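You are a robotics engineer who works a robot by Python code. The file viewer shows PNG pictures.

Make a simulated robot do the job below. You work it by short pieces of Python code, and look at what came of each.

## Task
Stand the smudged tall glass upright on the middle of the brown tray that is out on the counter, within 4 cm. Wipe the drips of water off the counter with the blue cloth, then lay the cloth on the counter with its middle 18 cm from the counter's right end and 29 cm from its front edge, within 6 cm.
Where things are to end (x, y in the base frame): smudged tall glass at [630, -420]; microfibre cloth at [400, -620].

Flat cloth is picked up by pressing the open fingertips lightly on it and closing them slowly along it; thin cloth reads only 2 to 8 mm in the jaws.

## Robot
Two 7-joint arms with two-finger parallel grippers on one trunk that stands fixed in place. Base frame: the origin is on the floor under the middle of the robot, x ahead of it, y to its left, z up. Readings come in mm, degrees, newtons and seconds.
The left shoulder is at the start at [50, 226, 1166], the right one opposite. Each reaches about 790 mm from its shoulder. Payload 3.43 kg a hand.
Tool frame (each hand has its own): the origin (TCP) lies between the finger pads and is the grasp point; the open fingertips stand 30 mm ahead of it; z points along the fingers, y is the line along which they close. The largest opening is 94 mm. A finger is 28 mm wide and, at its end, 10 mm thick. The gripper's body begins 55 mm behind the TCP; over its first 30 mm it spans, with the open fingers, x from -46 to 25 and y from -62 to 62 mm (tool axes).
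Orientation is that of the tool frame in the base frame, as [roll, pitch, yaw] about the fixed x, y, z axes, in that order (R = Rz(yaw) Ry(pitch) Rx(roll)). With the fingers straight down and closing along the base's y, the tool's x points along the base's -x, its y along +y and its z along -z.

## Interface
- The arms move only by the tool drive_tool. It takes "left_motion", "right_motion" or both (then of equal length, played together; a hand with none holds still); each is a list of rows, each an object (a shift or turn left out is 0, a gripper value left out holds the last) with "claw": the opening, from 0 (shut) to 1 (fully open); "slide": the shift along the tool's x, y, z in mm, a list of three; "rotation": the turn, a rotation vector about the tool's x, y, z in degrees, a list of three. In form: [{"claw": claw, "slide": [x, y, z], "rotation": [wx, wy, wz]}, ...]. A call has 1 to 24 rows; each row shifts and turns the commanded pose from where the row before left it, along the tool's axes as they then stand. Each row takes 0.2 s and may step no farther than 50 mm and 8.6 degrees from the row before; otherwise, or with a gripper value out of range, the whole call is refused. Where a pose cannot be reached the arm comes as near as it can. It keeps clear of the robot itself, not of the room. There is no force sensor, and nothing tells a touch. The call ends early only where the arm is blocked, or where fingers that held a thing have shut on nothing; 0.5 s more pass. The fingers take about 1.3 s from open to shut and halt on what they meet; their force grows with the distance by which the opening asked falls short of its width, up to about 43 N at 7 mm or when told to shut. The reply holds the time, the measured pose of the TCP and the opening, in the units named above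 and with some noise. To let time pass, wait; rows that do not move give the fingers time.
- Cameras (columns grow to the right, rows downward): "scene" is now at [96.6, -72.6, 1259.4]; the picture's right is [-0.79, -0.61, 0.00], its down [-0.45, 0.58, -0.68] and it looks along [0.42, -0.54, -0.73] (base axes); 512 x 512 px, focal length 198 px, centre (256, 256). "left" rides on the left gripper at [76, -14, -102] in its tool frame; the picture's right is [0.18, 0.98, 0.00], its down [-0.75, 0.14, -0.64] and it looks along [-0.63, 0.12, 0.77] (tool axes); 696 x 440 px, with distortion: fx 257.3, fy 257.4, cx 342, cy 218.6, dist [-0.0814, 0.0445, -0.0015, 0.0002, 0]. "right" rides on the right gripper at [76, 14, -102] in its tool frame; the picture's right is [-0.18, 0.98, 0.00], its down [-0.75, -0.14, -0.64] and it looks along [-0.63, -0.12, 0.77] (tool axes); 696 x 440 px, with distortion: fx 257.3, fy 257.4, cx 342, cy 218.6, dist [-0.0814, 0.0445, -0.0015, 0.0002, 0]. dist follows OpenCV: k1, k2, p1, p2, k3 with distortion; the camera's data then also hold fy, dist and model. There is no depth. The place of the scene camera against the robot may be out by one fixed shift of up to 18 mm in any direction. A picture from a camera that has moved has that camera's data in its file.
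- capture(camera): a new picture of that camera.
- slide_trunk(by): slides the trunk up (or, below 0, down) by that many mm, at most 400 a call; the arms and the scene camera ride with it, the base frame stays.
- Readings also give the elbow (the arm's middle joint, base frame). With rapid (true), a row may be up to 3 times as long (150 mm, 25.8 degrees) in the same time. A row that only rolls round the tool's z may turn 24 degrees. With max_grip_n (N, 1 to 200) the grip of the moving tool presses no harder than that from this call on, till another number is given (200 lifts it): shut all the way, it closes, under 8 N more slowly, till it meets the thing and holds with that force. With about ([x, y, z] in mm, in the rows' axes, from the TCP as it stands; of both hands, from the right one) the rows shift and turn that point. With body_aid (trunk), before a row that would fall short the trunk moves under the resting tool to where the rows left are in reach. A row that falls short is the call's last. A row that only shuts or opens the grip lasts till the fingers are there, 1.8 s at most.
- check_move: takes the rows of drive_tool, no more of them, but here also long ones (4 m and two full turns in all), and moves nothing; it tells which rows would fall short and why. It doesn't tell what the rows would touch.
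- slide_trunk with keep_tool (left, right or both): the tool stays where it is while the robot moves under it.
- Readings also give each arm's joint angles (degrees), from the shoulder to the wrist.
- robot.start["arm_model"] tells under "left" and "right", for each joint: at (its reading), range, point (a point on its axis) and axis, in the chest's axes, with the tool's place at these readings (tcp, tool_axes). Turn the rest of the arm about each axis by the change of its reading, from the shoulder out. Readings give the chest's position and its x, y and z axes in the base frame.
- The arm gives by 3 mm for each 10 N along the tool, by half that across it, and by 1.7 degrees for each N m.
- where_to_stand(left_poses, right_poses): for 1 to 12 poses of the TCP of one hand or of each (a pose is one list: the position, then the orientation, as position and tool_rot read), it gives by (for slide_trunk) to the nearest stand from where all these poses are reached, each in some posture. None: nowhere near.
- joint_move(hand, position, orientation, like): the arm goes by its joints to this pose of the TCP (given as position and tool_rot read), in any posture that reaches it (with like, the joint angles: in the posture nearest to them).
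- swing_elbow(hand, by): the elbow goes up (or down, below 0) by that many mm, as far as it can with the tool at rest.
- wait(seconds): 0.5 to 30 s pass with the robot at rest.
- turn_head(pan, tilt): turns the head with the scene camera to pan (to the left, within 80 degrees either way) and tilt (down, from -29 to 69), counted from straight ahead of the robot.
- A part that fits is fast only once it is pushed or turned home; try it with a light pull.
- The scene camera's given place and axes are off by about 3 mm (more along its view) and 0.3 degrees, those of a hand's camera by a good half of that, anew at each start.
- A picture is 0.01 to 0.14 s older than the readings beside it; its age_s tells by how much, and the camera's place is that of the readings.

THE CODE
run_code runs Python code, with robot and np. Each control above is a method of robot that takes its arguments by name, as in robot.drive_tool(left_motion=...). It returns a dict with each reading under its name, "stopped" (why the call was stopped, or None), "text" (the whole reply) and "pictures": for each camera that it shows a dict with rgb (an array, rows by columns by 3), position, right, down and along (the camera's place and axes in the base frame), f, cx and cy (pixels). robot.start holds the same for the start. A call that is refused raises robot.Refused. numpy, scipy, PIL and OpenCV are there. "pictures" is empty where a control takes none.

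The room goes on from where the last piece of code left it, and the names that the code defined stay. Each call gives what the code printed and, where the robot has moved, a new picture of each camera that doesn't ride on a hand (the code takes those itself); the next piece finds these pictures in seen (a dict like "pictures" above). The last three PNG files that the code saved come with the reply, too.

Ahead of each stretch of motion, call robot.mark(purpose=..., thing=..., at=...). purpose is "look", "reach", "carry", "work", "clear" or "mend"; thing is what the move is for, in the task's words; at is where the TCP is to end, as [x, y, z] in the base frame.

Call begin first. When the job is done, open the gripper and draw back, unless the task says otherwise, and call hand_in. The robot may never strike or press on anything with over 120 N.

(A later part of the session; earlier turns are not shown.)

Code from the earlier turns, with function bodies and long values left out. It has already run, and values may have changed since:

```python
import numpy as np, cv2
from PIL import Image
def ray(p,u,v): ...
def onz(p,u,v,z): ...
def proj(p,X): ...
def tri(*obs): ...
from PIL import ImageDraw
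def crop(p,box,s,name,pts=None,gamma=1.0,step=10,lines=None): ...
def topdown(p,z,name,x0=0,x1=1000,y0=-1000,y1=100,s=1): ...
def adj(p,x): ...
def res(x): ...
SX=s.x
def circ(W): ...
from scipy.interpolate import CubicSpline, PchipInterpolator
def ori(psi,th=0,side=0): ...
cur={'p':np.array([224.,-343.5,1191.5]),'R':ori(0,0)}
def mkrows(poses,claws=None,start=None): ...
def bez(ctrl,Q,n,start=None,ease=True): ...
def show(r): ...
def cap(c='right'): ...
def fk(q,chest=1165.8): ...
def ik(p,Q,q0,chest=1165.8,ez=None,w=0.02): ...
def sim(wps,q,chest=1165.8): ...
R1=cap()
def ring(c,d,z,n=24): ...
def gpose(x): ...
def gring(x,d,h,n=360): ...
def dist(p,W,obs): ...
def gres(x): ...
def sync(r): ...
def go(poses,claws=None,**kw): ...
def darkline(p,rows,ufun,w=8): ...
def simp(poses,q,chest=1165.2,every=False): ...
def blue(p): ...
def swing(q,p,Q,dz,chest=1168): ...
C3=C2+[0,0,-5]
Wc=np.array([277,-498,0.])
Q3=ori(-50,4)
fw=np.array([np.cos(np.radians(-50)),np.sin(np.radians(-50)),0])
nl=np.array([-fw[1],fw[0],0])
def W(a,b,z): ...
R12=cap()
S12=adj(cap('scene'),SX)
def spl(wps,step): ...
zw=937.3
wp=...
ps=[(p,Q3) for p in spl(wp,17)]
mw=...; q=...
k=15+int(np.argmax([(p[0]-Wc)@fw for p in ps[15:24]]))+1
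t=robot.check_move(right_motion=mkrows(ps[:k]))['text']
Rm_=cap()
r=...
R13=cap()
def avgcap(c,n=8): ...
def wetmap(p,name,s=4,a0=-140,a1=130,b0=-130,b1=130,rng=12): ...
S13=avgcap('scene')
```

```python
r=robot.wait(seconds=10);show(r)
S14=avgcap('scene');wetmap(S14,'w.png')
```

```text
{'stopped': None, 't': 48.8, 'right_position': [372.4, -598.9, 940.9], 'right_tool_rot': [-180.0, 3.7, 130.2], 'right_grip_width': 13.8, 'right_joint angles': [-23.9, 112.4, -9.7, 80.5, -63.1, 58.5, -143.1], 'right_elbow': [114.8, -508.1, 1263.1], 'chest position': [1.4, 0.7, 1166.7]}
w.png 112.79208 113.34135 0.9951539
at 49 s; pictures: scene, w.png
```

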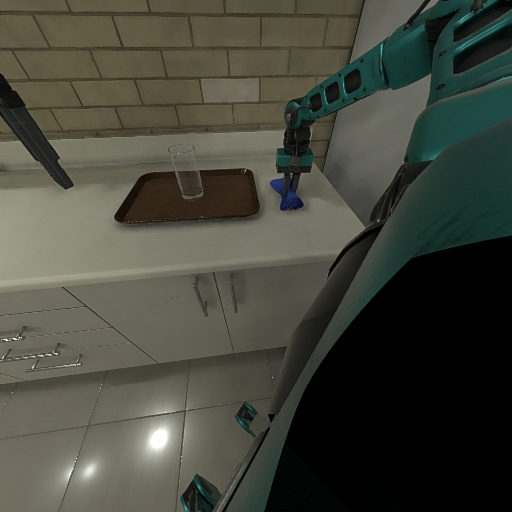

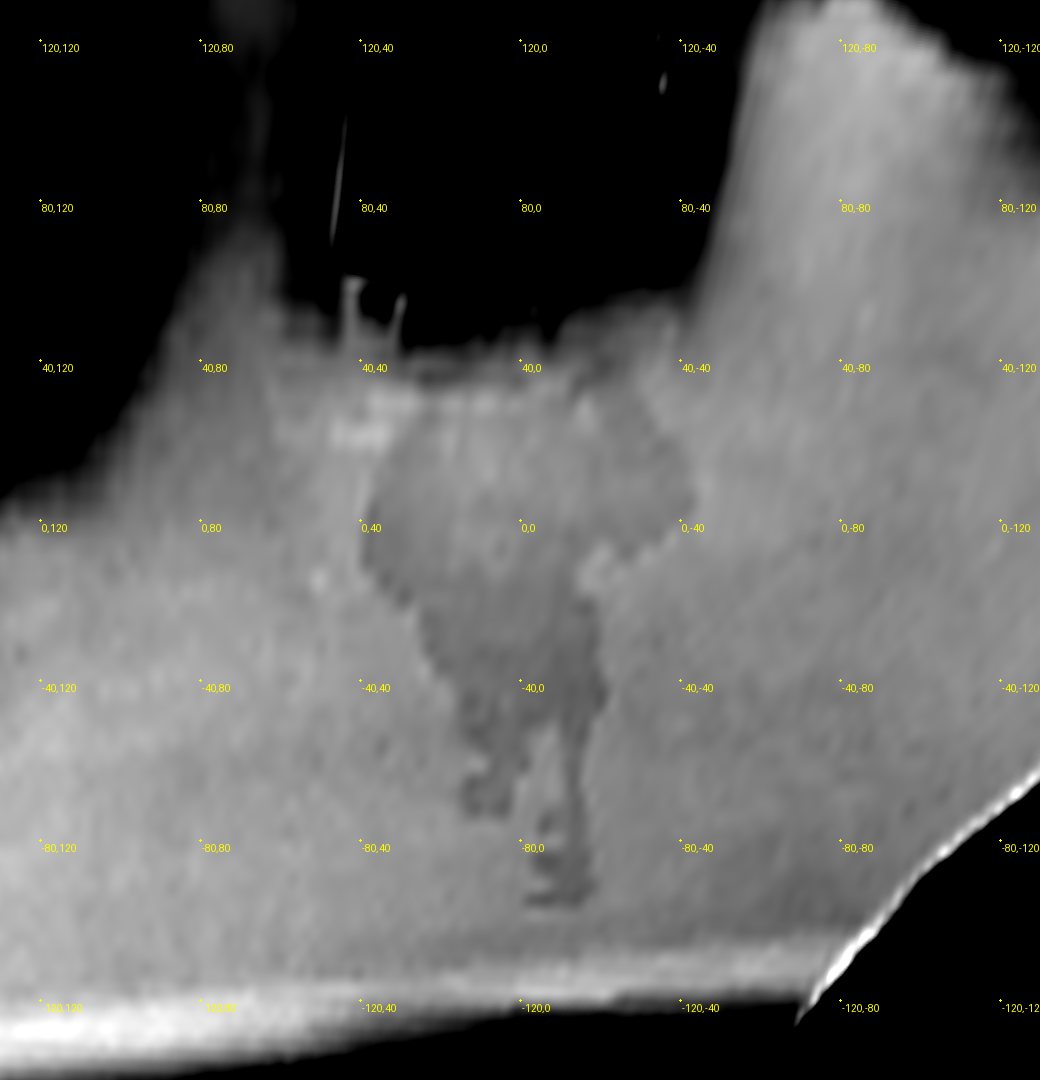

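```python
def hp(p,box,s,name,k=12,sig=10):
    g=p.get('rgbf',p['rgb'].astype(np.float32)).mean(2);h=g-cv2.medianBlur(g.round().astype(np.uint8),41)
    Image.fromarray(np.clip(128+h*k,0,255).astype(np.uint8)).crop(box).resize(((box[2]-box[0])*s,(box[3]-box[1])*s),Image.BICUBIC).save(name)
hp(S14,(0,130,380,300),4,'h.png',k=8)
crop(S14,(0,120,380,300),4,'s.png',gamma=.8,step=20)
hp(R1,(0,0,696,300),2,'h2.png',k=7)
```

```text
at 49 s; pictures: h.png, s.png, h2.png
```

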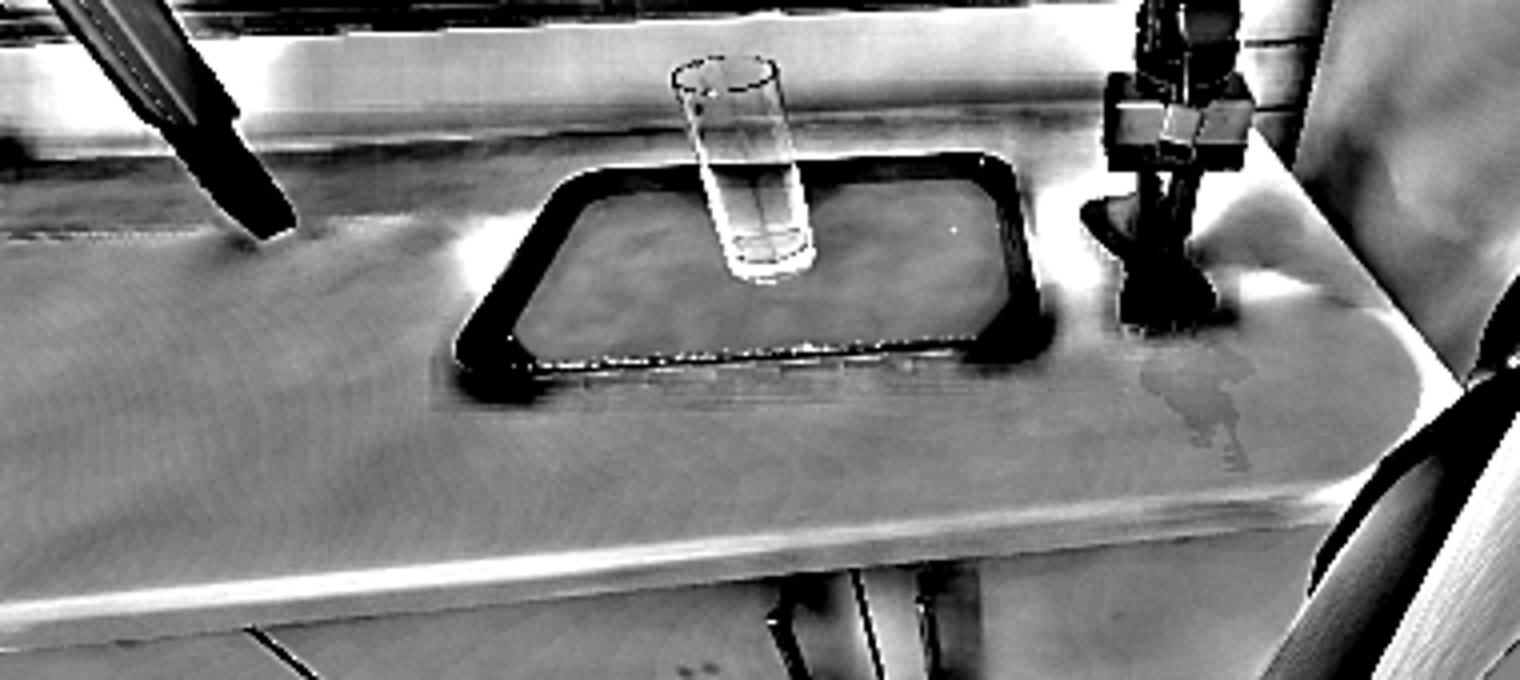

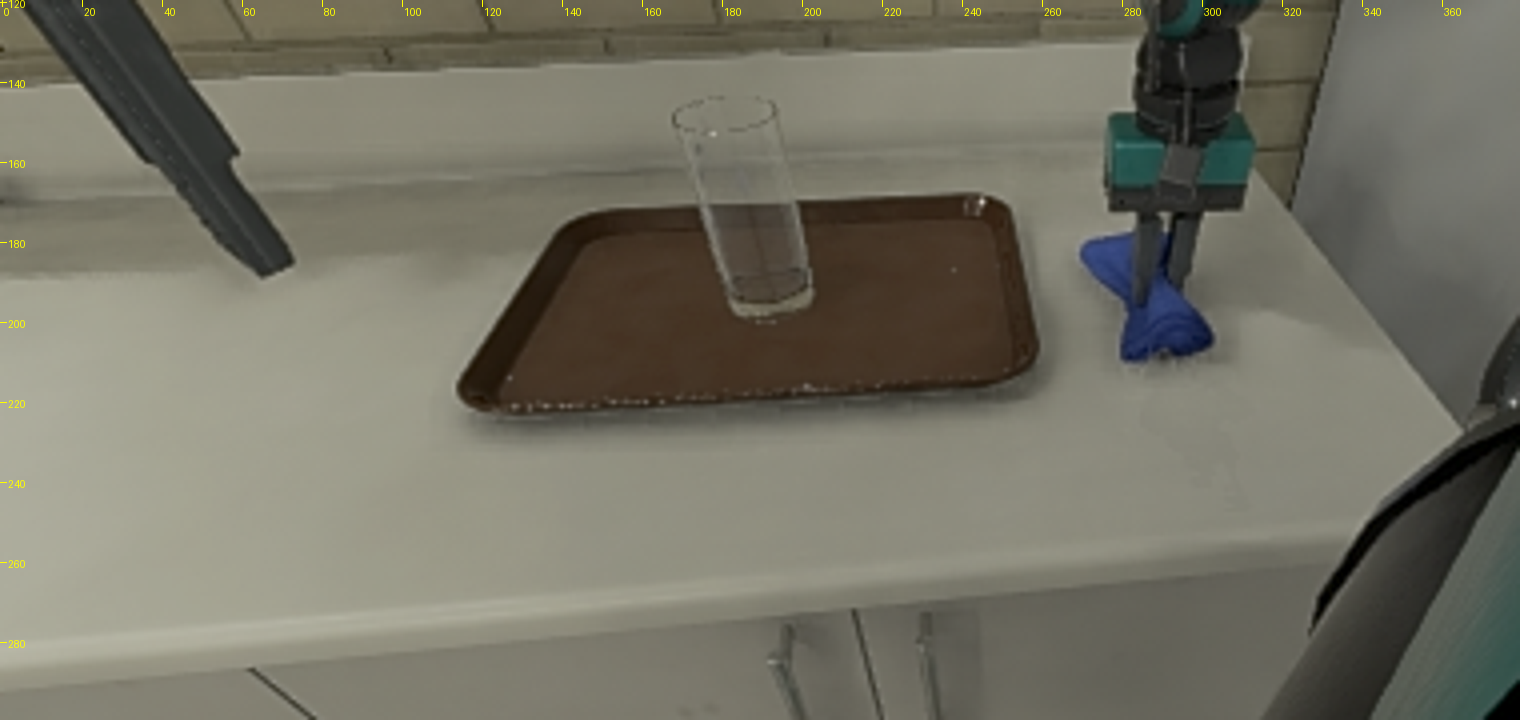

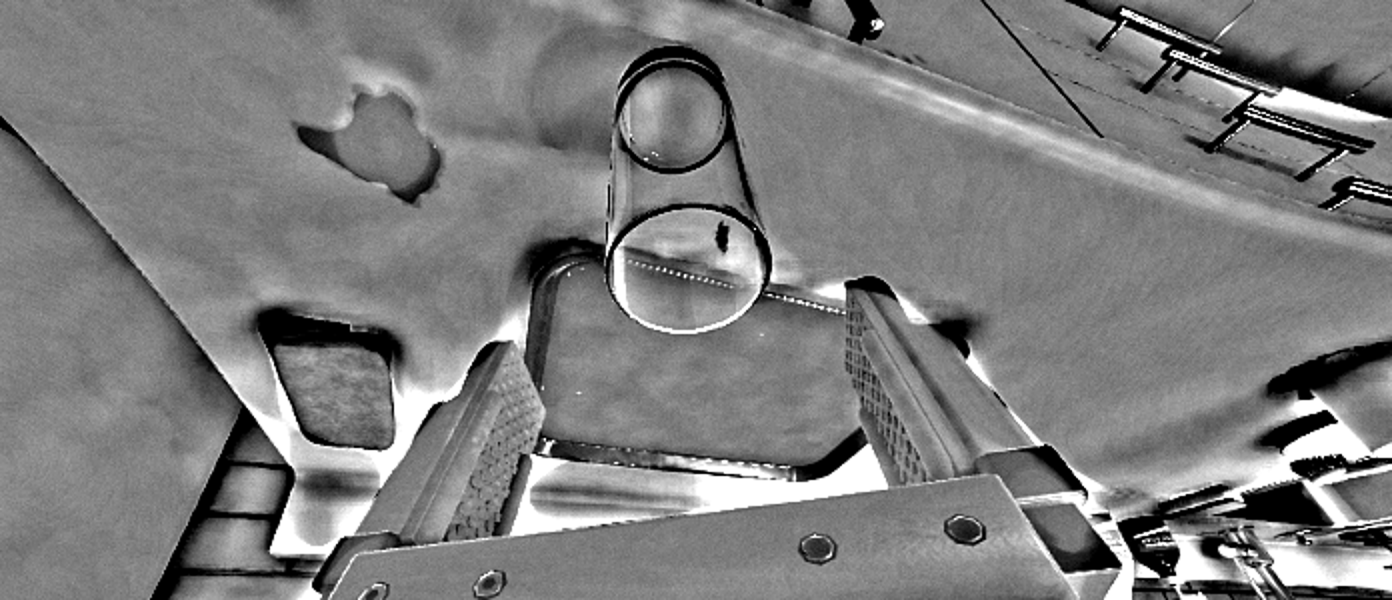

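```python
D=np.array([384,-613,941.]);U=np.array([365,-560,1100.])
a=bez([(cur['p']+D)/2+[0,0,4],D],Q3,3)
b=[(D,Q3)]+bez([D+[0,0,90],U],ori(-42,2),8,start=(D,Q3))
print(robot.check_move(right_motion=mkrows(a+b))['text']);simp(a+b,np.array(r['right_joint angles']),1167)
robot.mark(purpose='carry',thing='blue cloth',at=[float(x) for x in D])
r=go(a)
robot.mark(purpose='clear',thing='blue cloth',at=[float(x) for x in U])
r=go(b,[.68]+[None]*2+[1]+[None]*5)
R15=avgcap('right',4);S15=avgcap('scene')
crop(R15,(0,0,696,440),2,'r.png',step=40,gamma=.7,pts=proj(R15,[[400,-620,912]]))
topdown(S15,910,'t.png',x0=130,x1=900,y0=-900,y1=-100,s=1.5)
wetmap(S15,'w.png')
```

```text
every row is in reach
[ 365. -560. 1100.] [  -3.  123.  -12.   85.  -56.   79. -149.] 0.0 elbow [  77. -483. 1328.] wall 138
{'stopped': None, 't': 49.8, 'right_position': [384.1, -612.0, 941.1], 'right_tool_rot': [-180.0, 3.7, 130.2], 'right_grip_width': 13.8, 'right_joint angles': [-31.2, 112.5, -3.0, 74.5, -60.9, 60.0, -146.4], 'right_elbow': [127.7, -506.6, 1253.9], "right joints allow a turn about the tool's z of": [360.0, -30.0], 'chest position': [1.5, 0.6, 1166.7]}
cmd [ 384. -613.  941.] [180.   4. 130.]
{'stopped': None, 't': 52.7, 'right_position': [365.1, -560.5, 1101.1], 'right_tool_rot': [179.7, 1.8, 138.0], 'right_grip_width': 93.7, 'right_joint angles': [-2.8, 122.5, -11.4, 84.0, -56.5, 79.2, -149.2], 'right_elbow': [75.6, -483.7, 1326.1], "right joints allow a turn about the tool's z of": [340.0, -30.0], 'chest position': [-0.1, -0.1, 1166.6]}
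cmd [ 365. -560. 1100.] [180.   2. 138.]
w.png 113.9189 113.37477 1.0047994
at 53 s; pictures: scene, r.png, t.png, w.png
```

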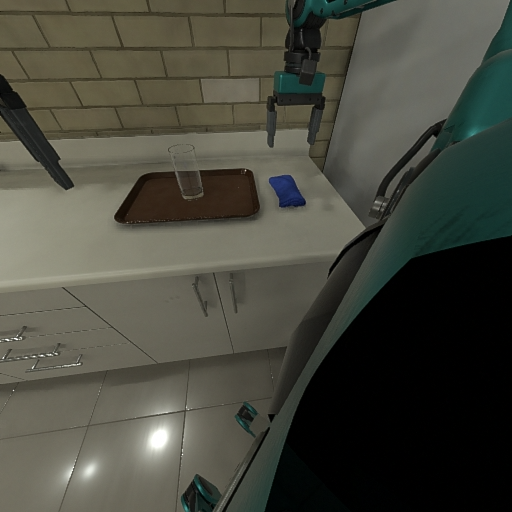

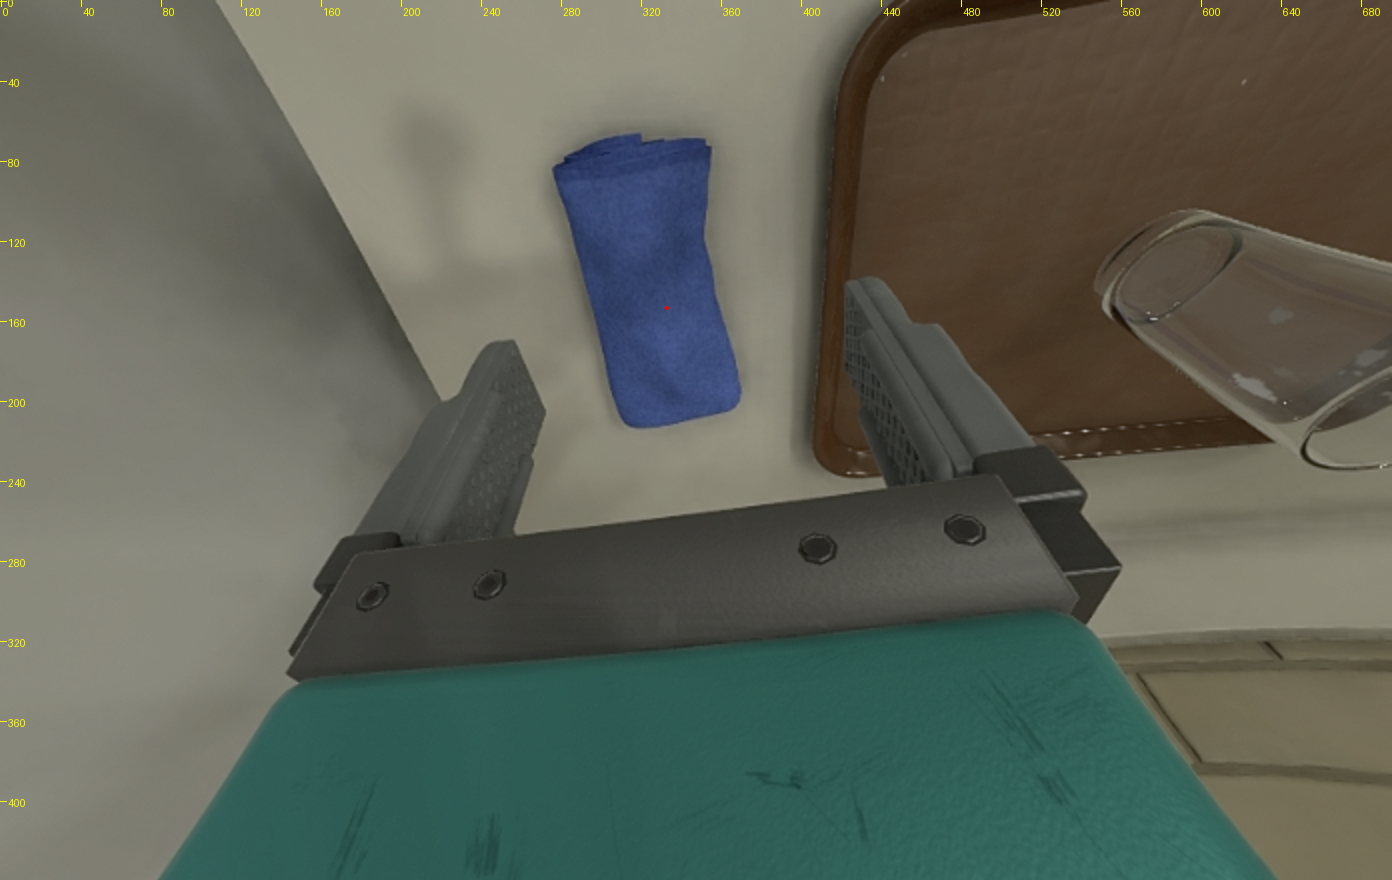

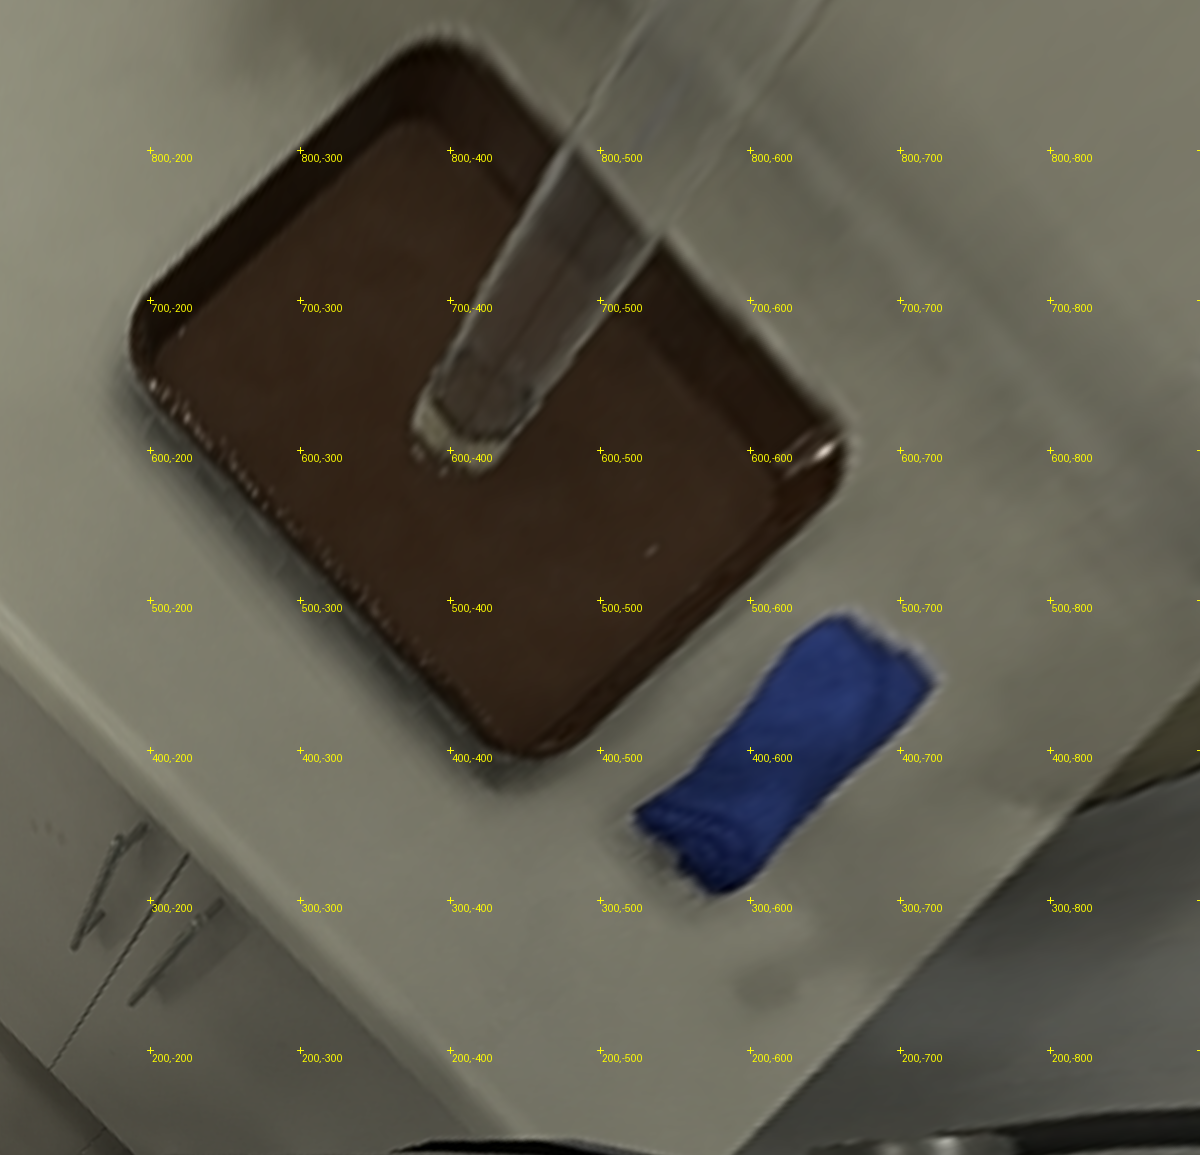

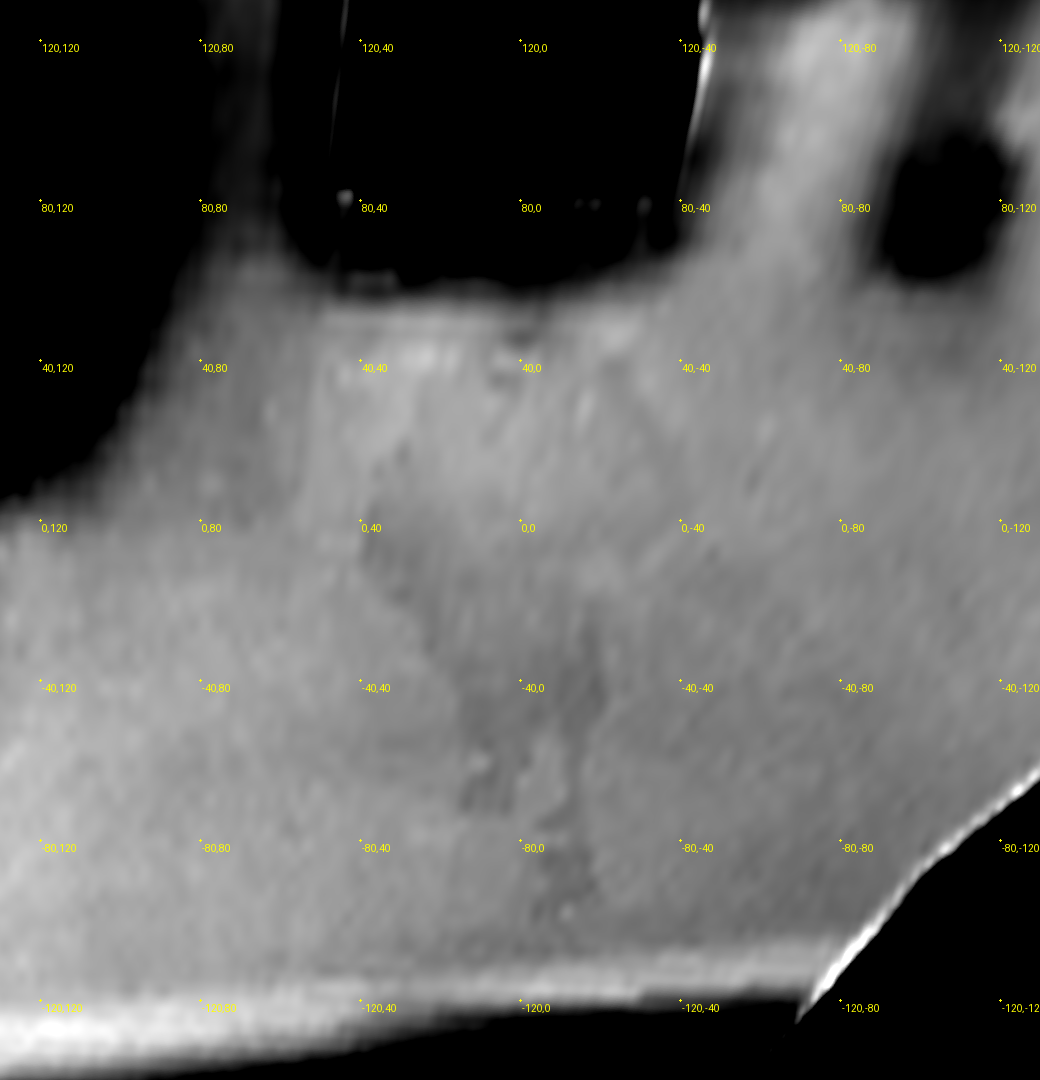

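```python
m=(blue(R15)>.12).astype(np.uint8);m[230:]=0
c=max(cv2.findContours(m,cv2.RETR_EXTERNAL,cv2.CHAIN_APPROX_NONE)[0],key=len)[:,0]
Wp=np.array([onz(R15,*u,910)[:2] for u in c],np.float32);Mo=cv2.moments(Wp);cx,cy=Mo['m10']/Mo['m00'],Mo['m01']/Mo['m00']
fe=onz(S15,300,255,900)
print('cloth middle',cx,cy,'from right end',(cx+cy+471)/1.414,'from front',((cx-cy)-(fe[0]-fe[1]))/1.414)
print('glass base',tri((R15,583,131),(S15,192,193.5)))
```

```text
cloth middle 396.1415379683733 -625.7197711363835 from right end 170.73675164921485 from front 293.20637741789847
glass base (array([ 626.4, -412.7,  906.6]), [np.float64(0.8), np.float64(0.8)])
at 53 s; pictures: none, as the robot has not moved
```

Request:
hand_in()

```text
Handed in.
```

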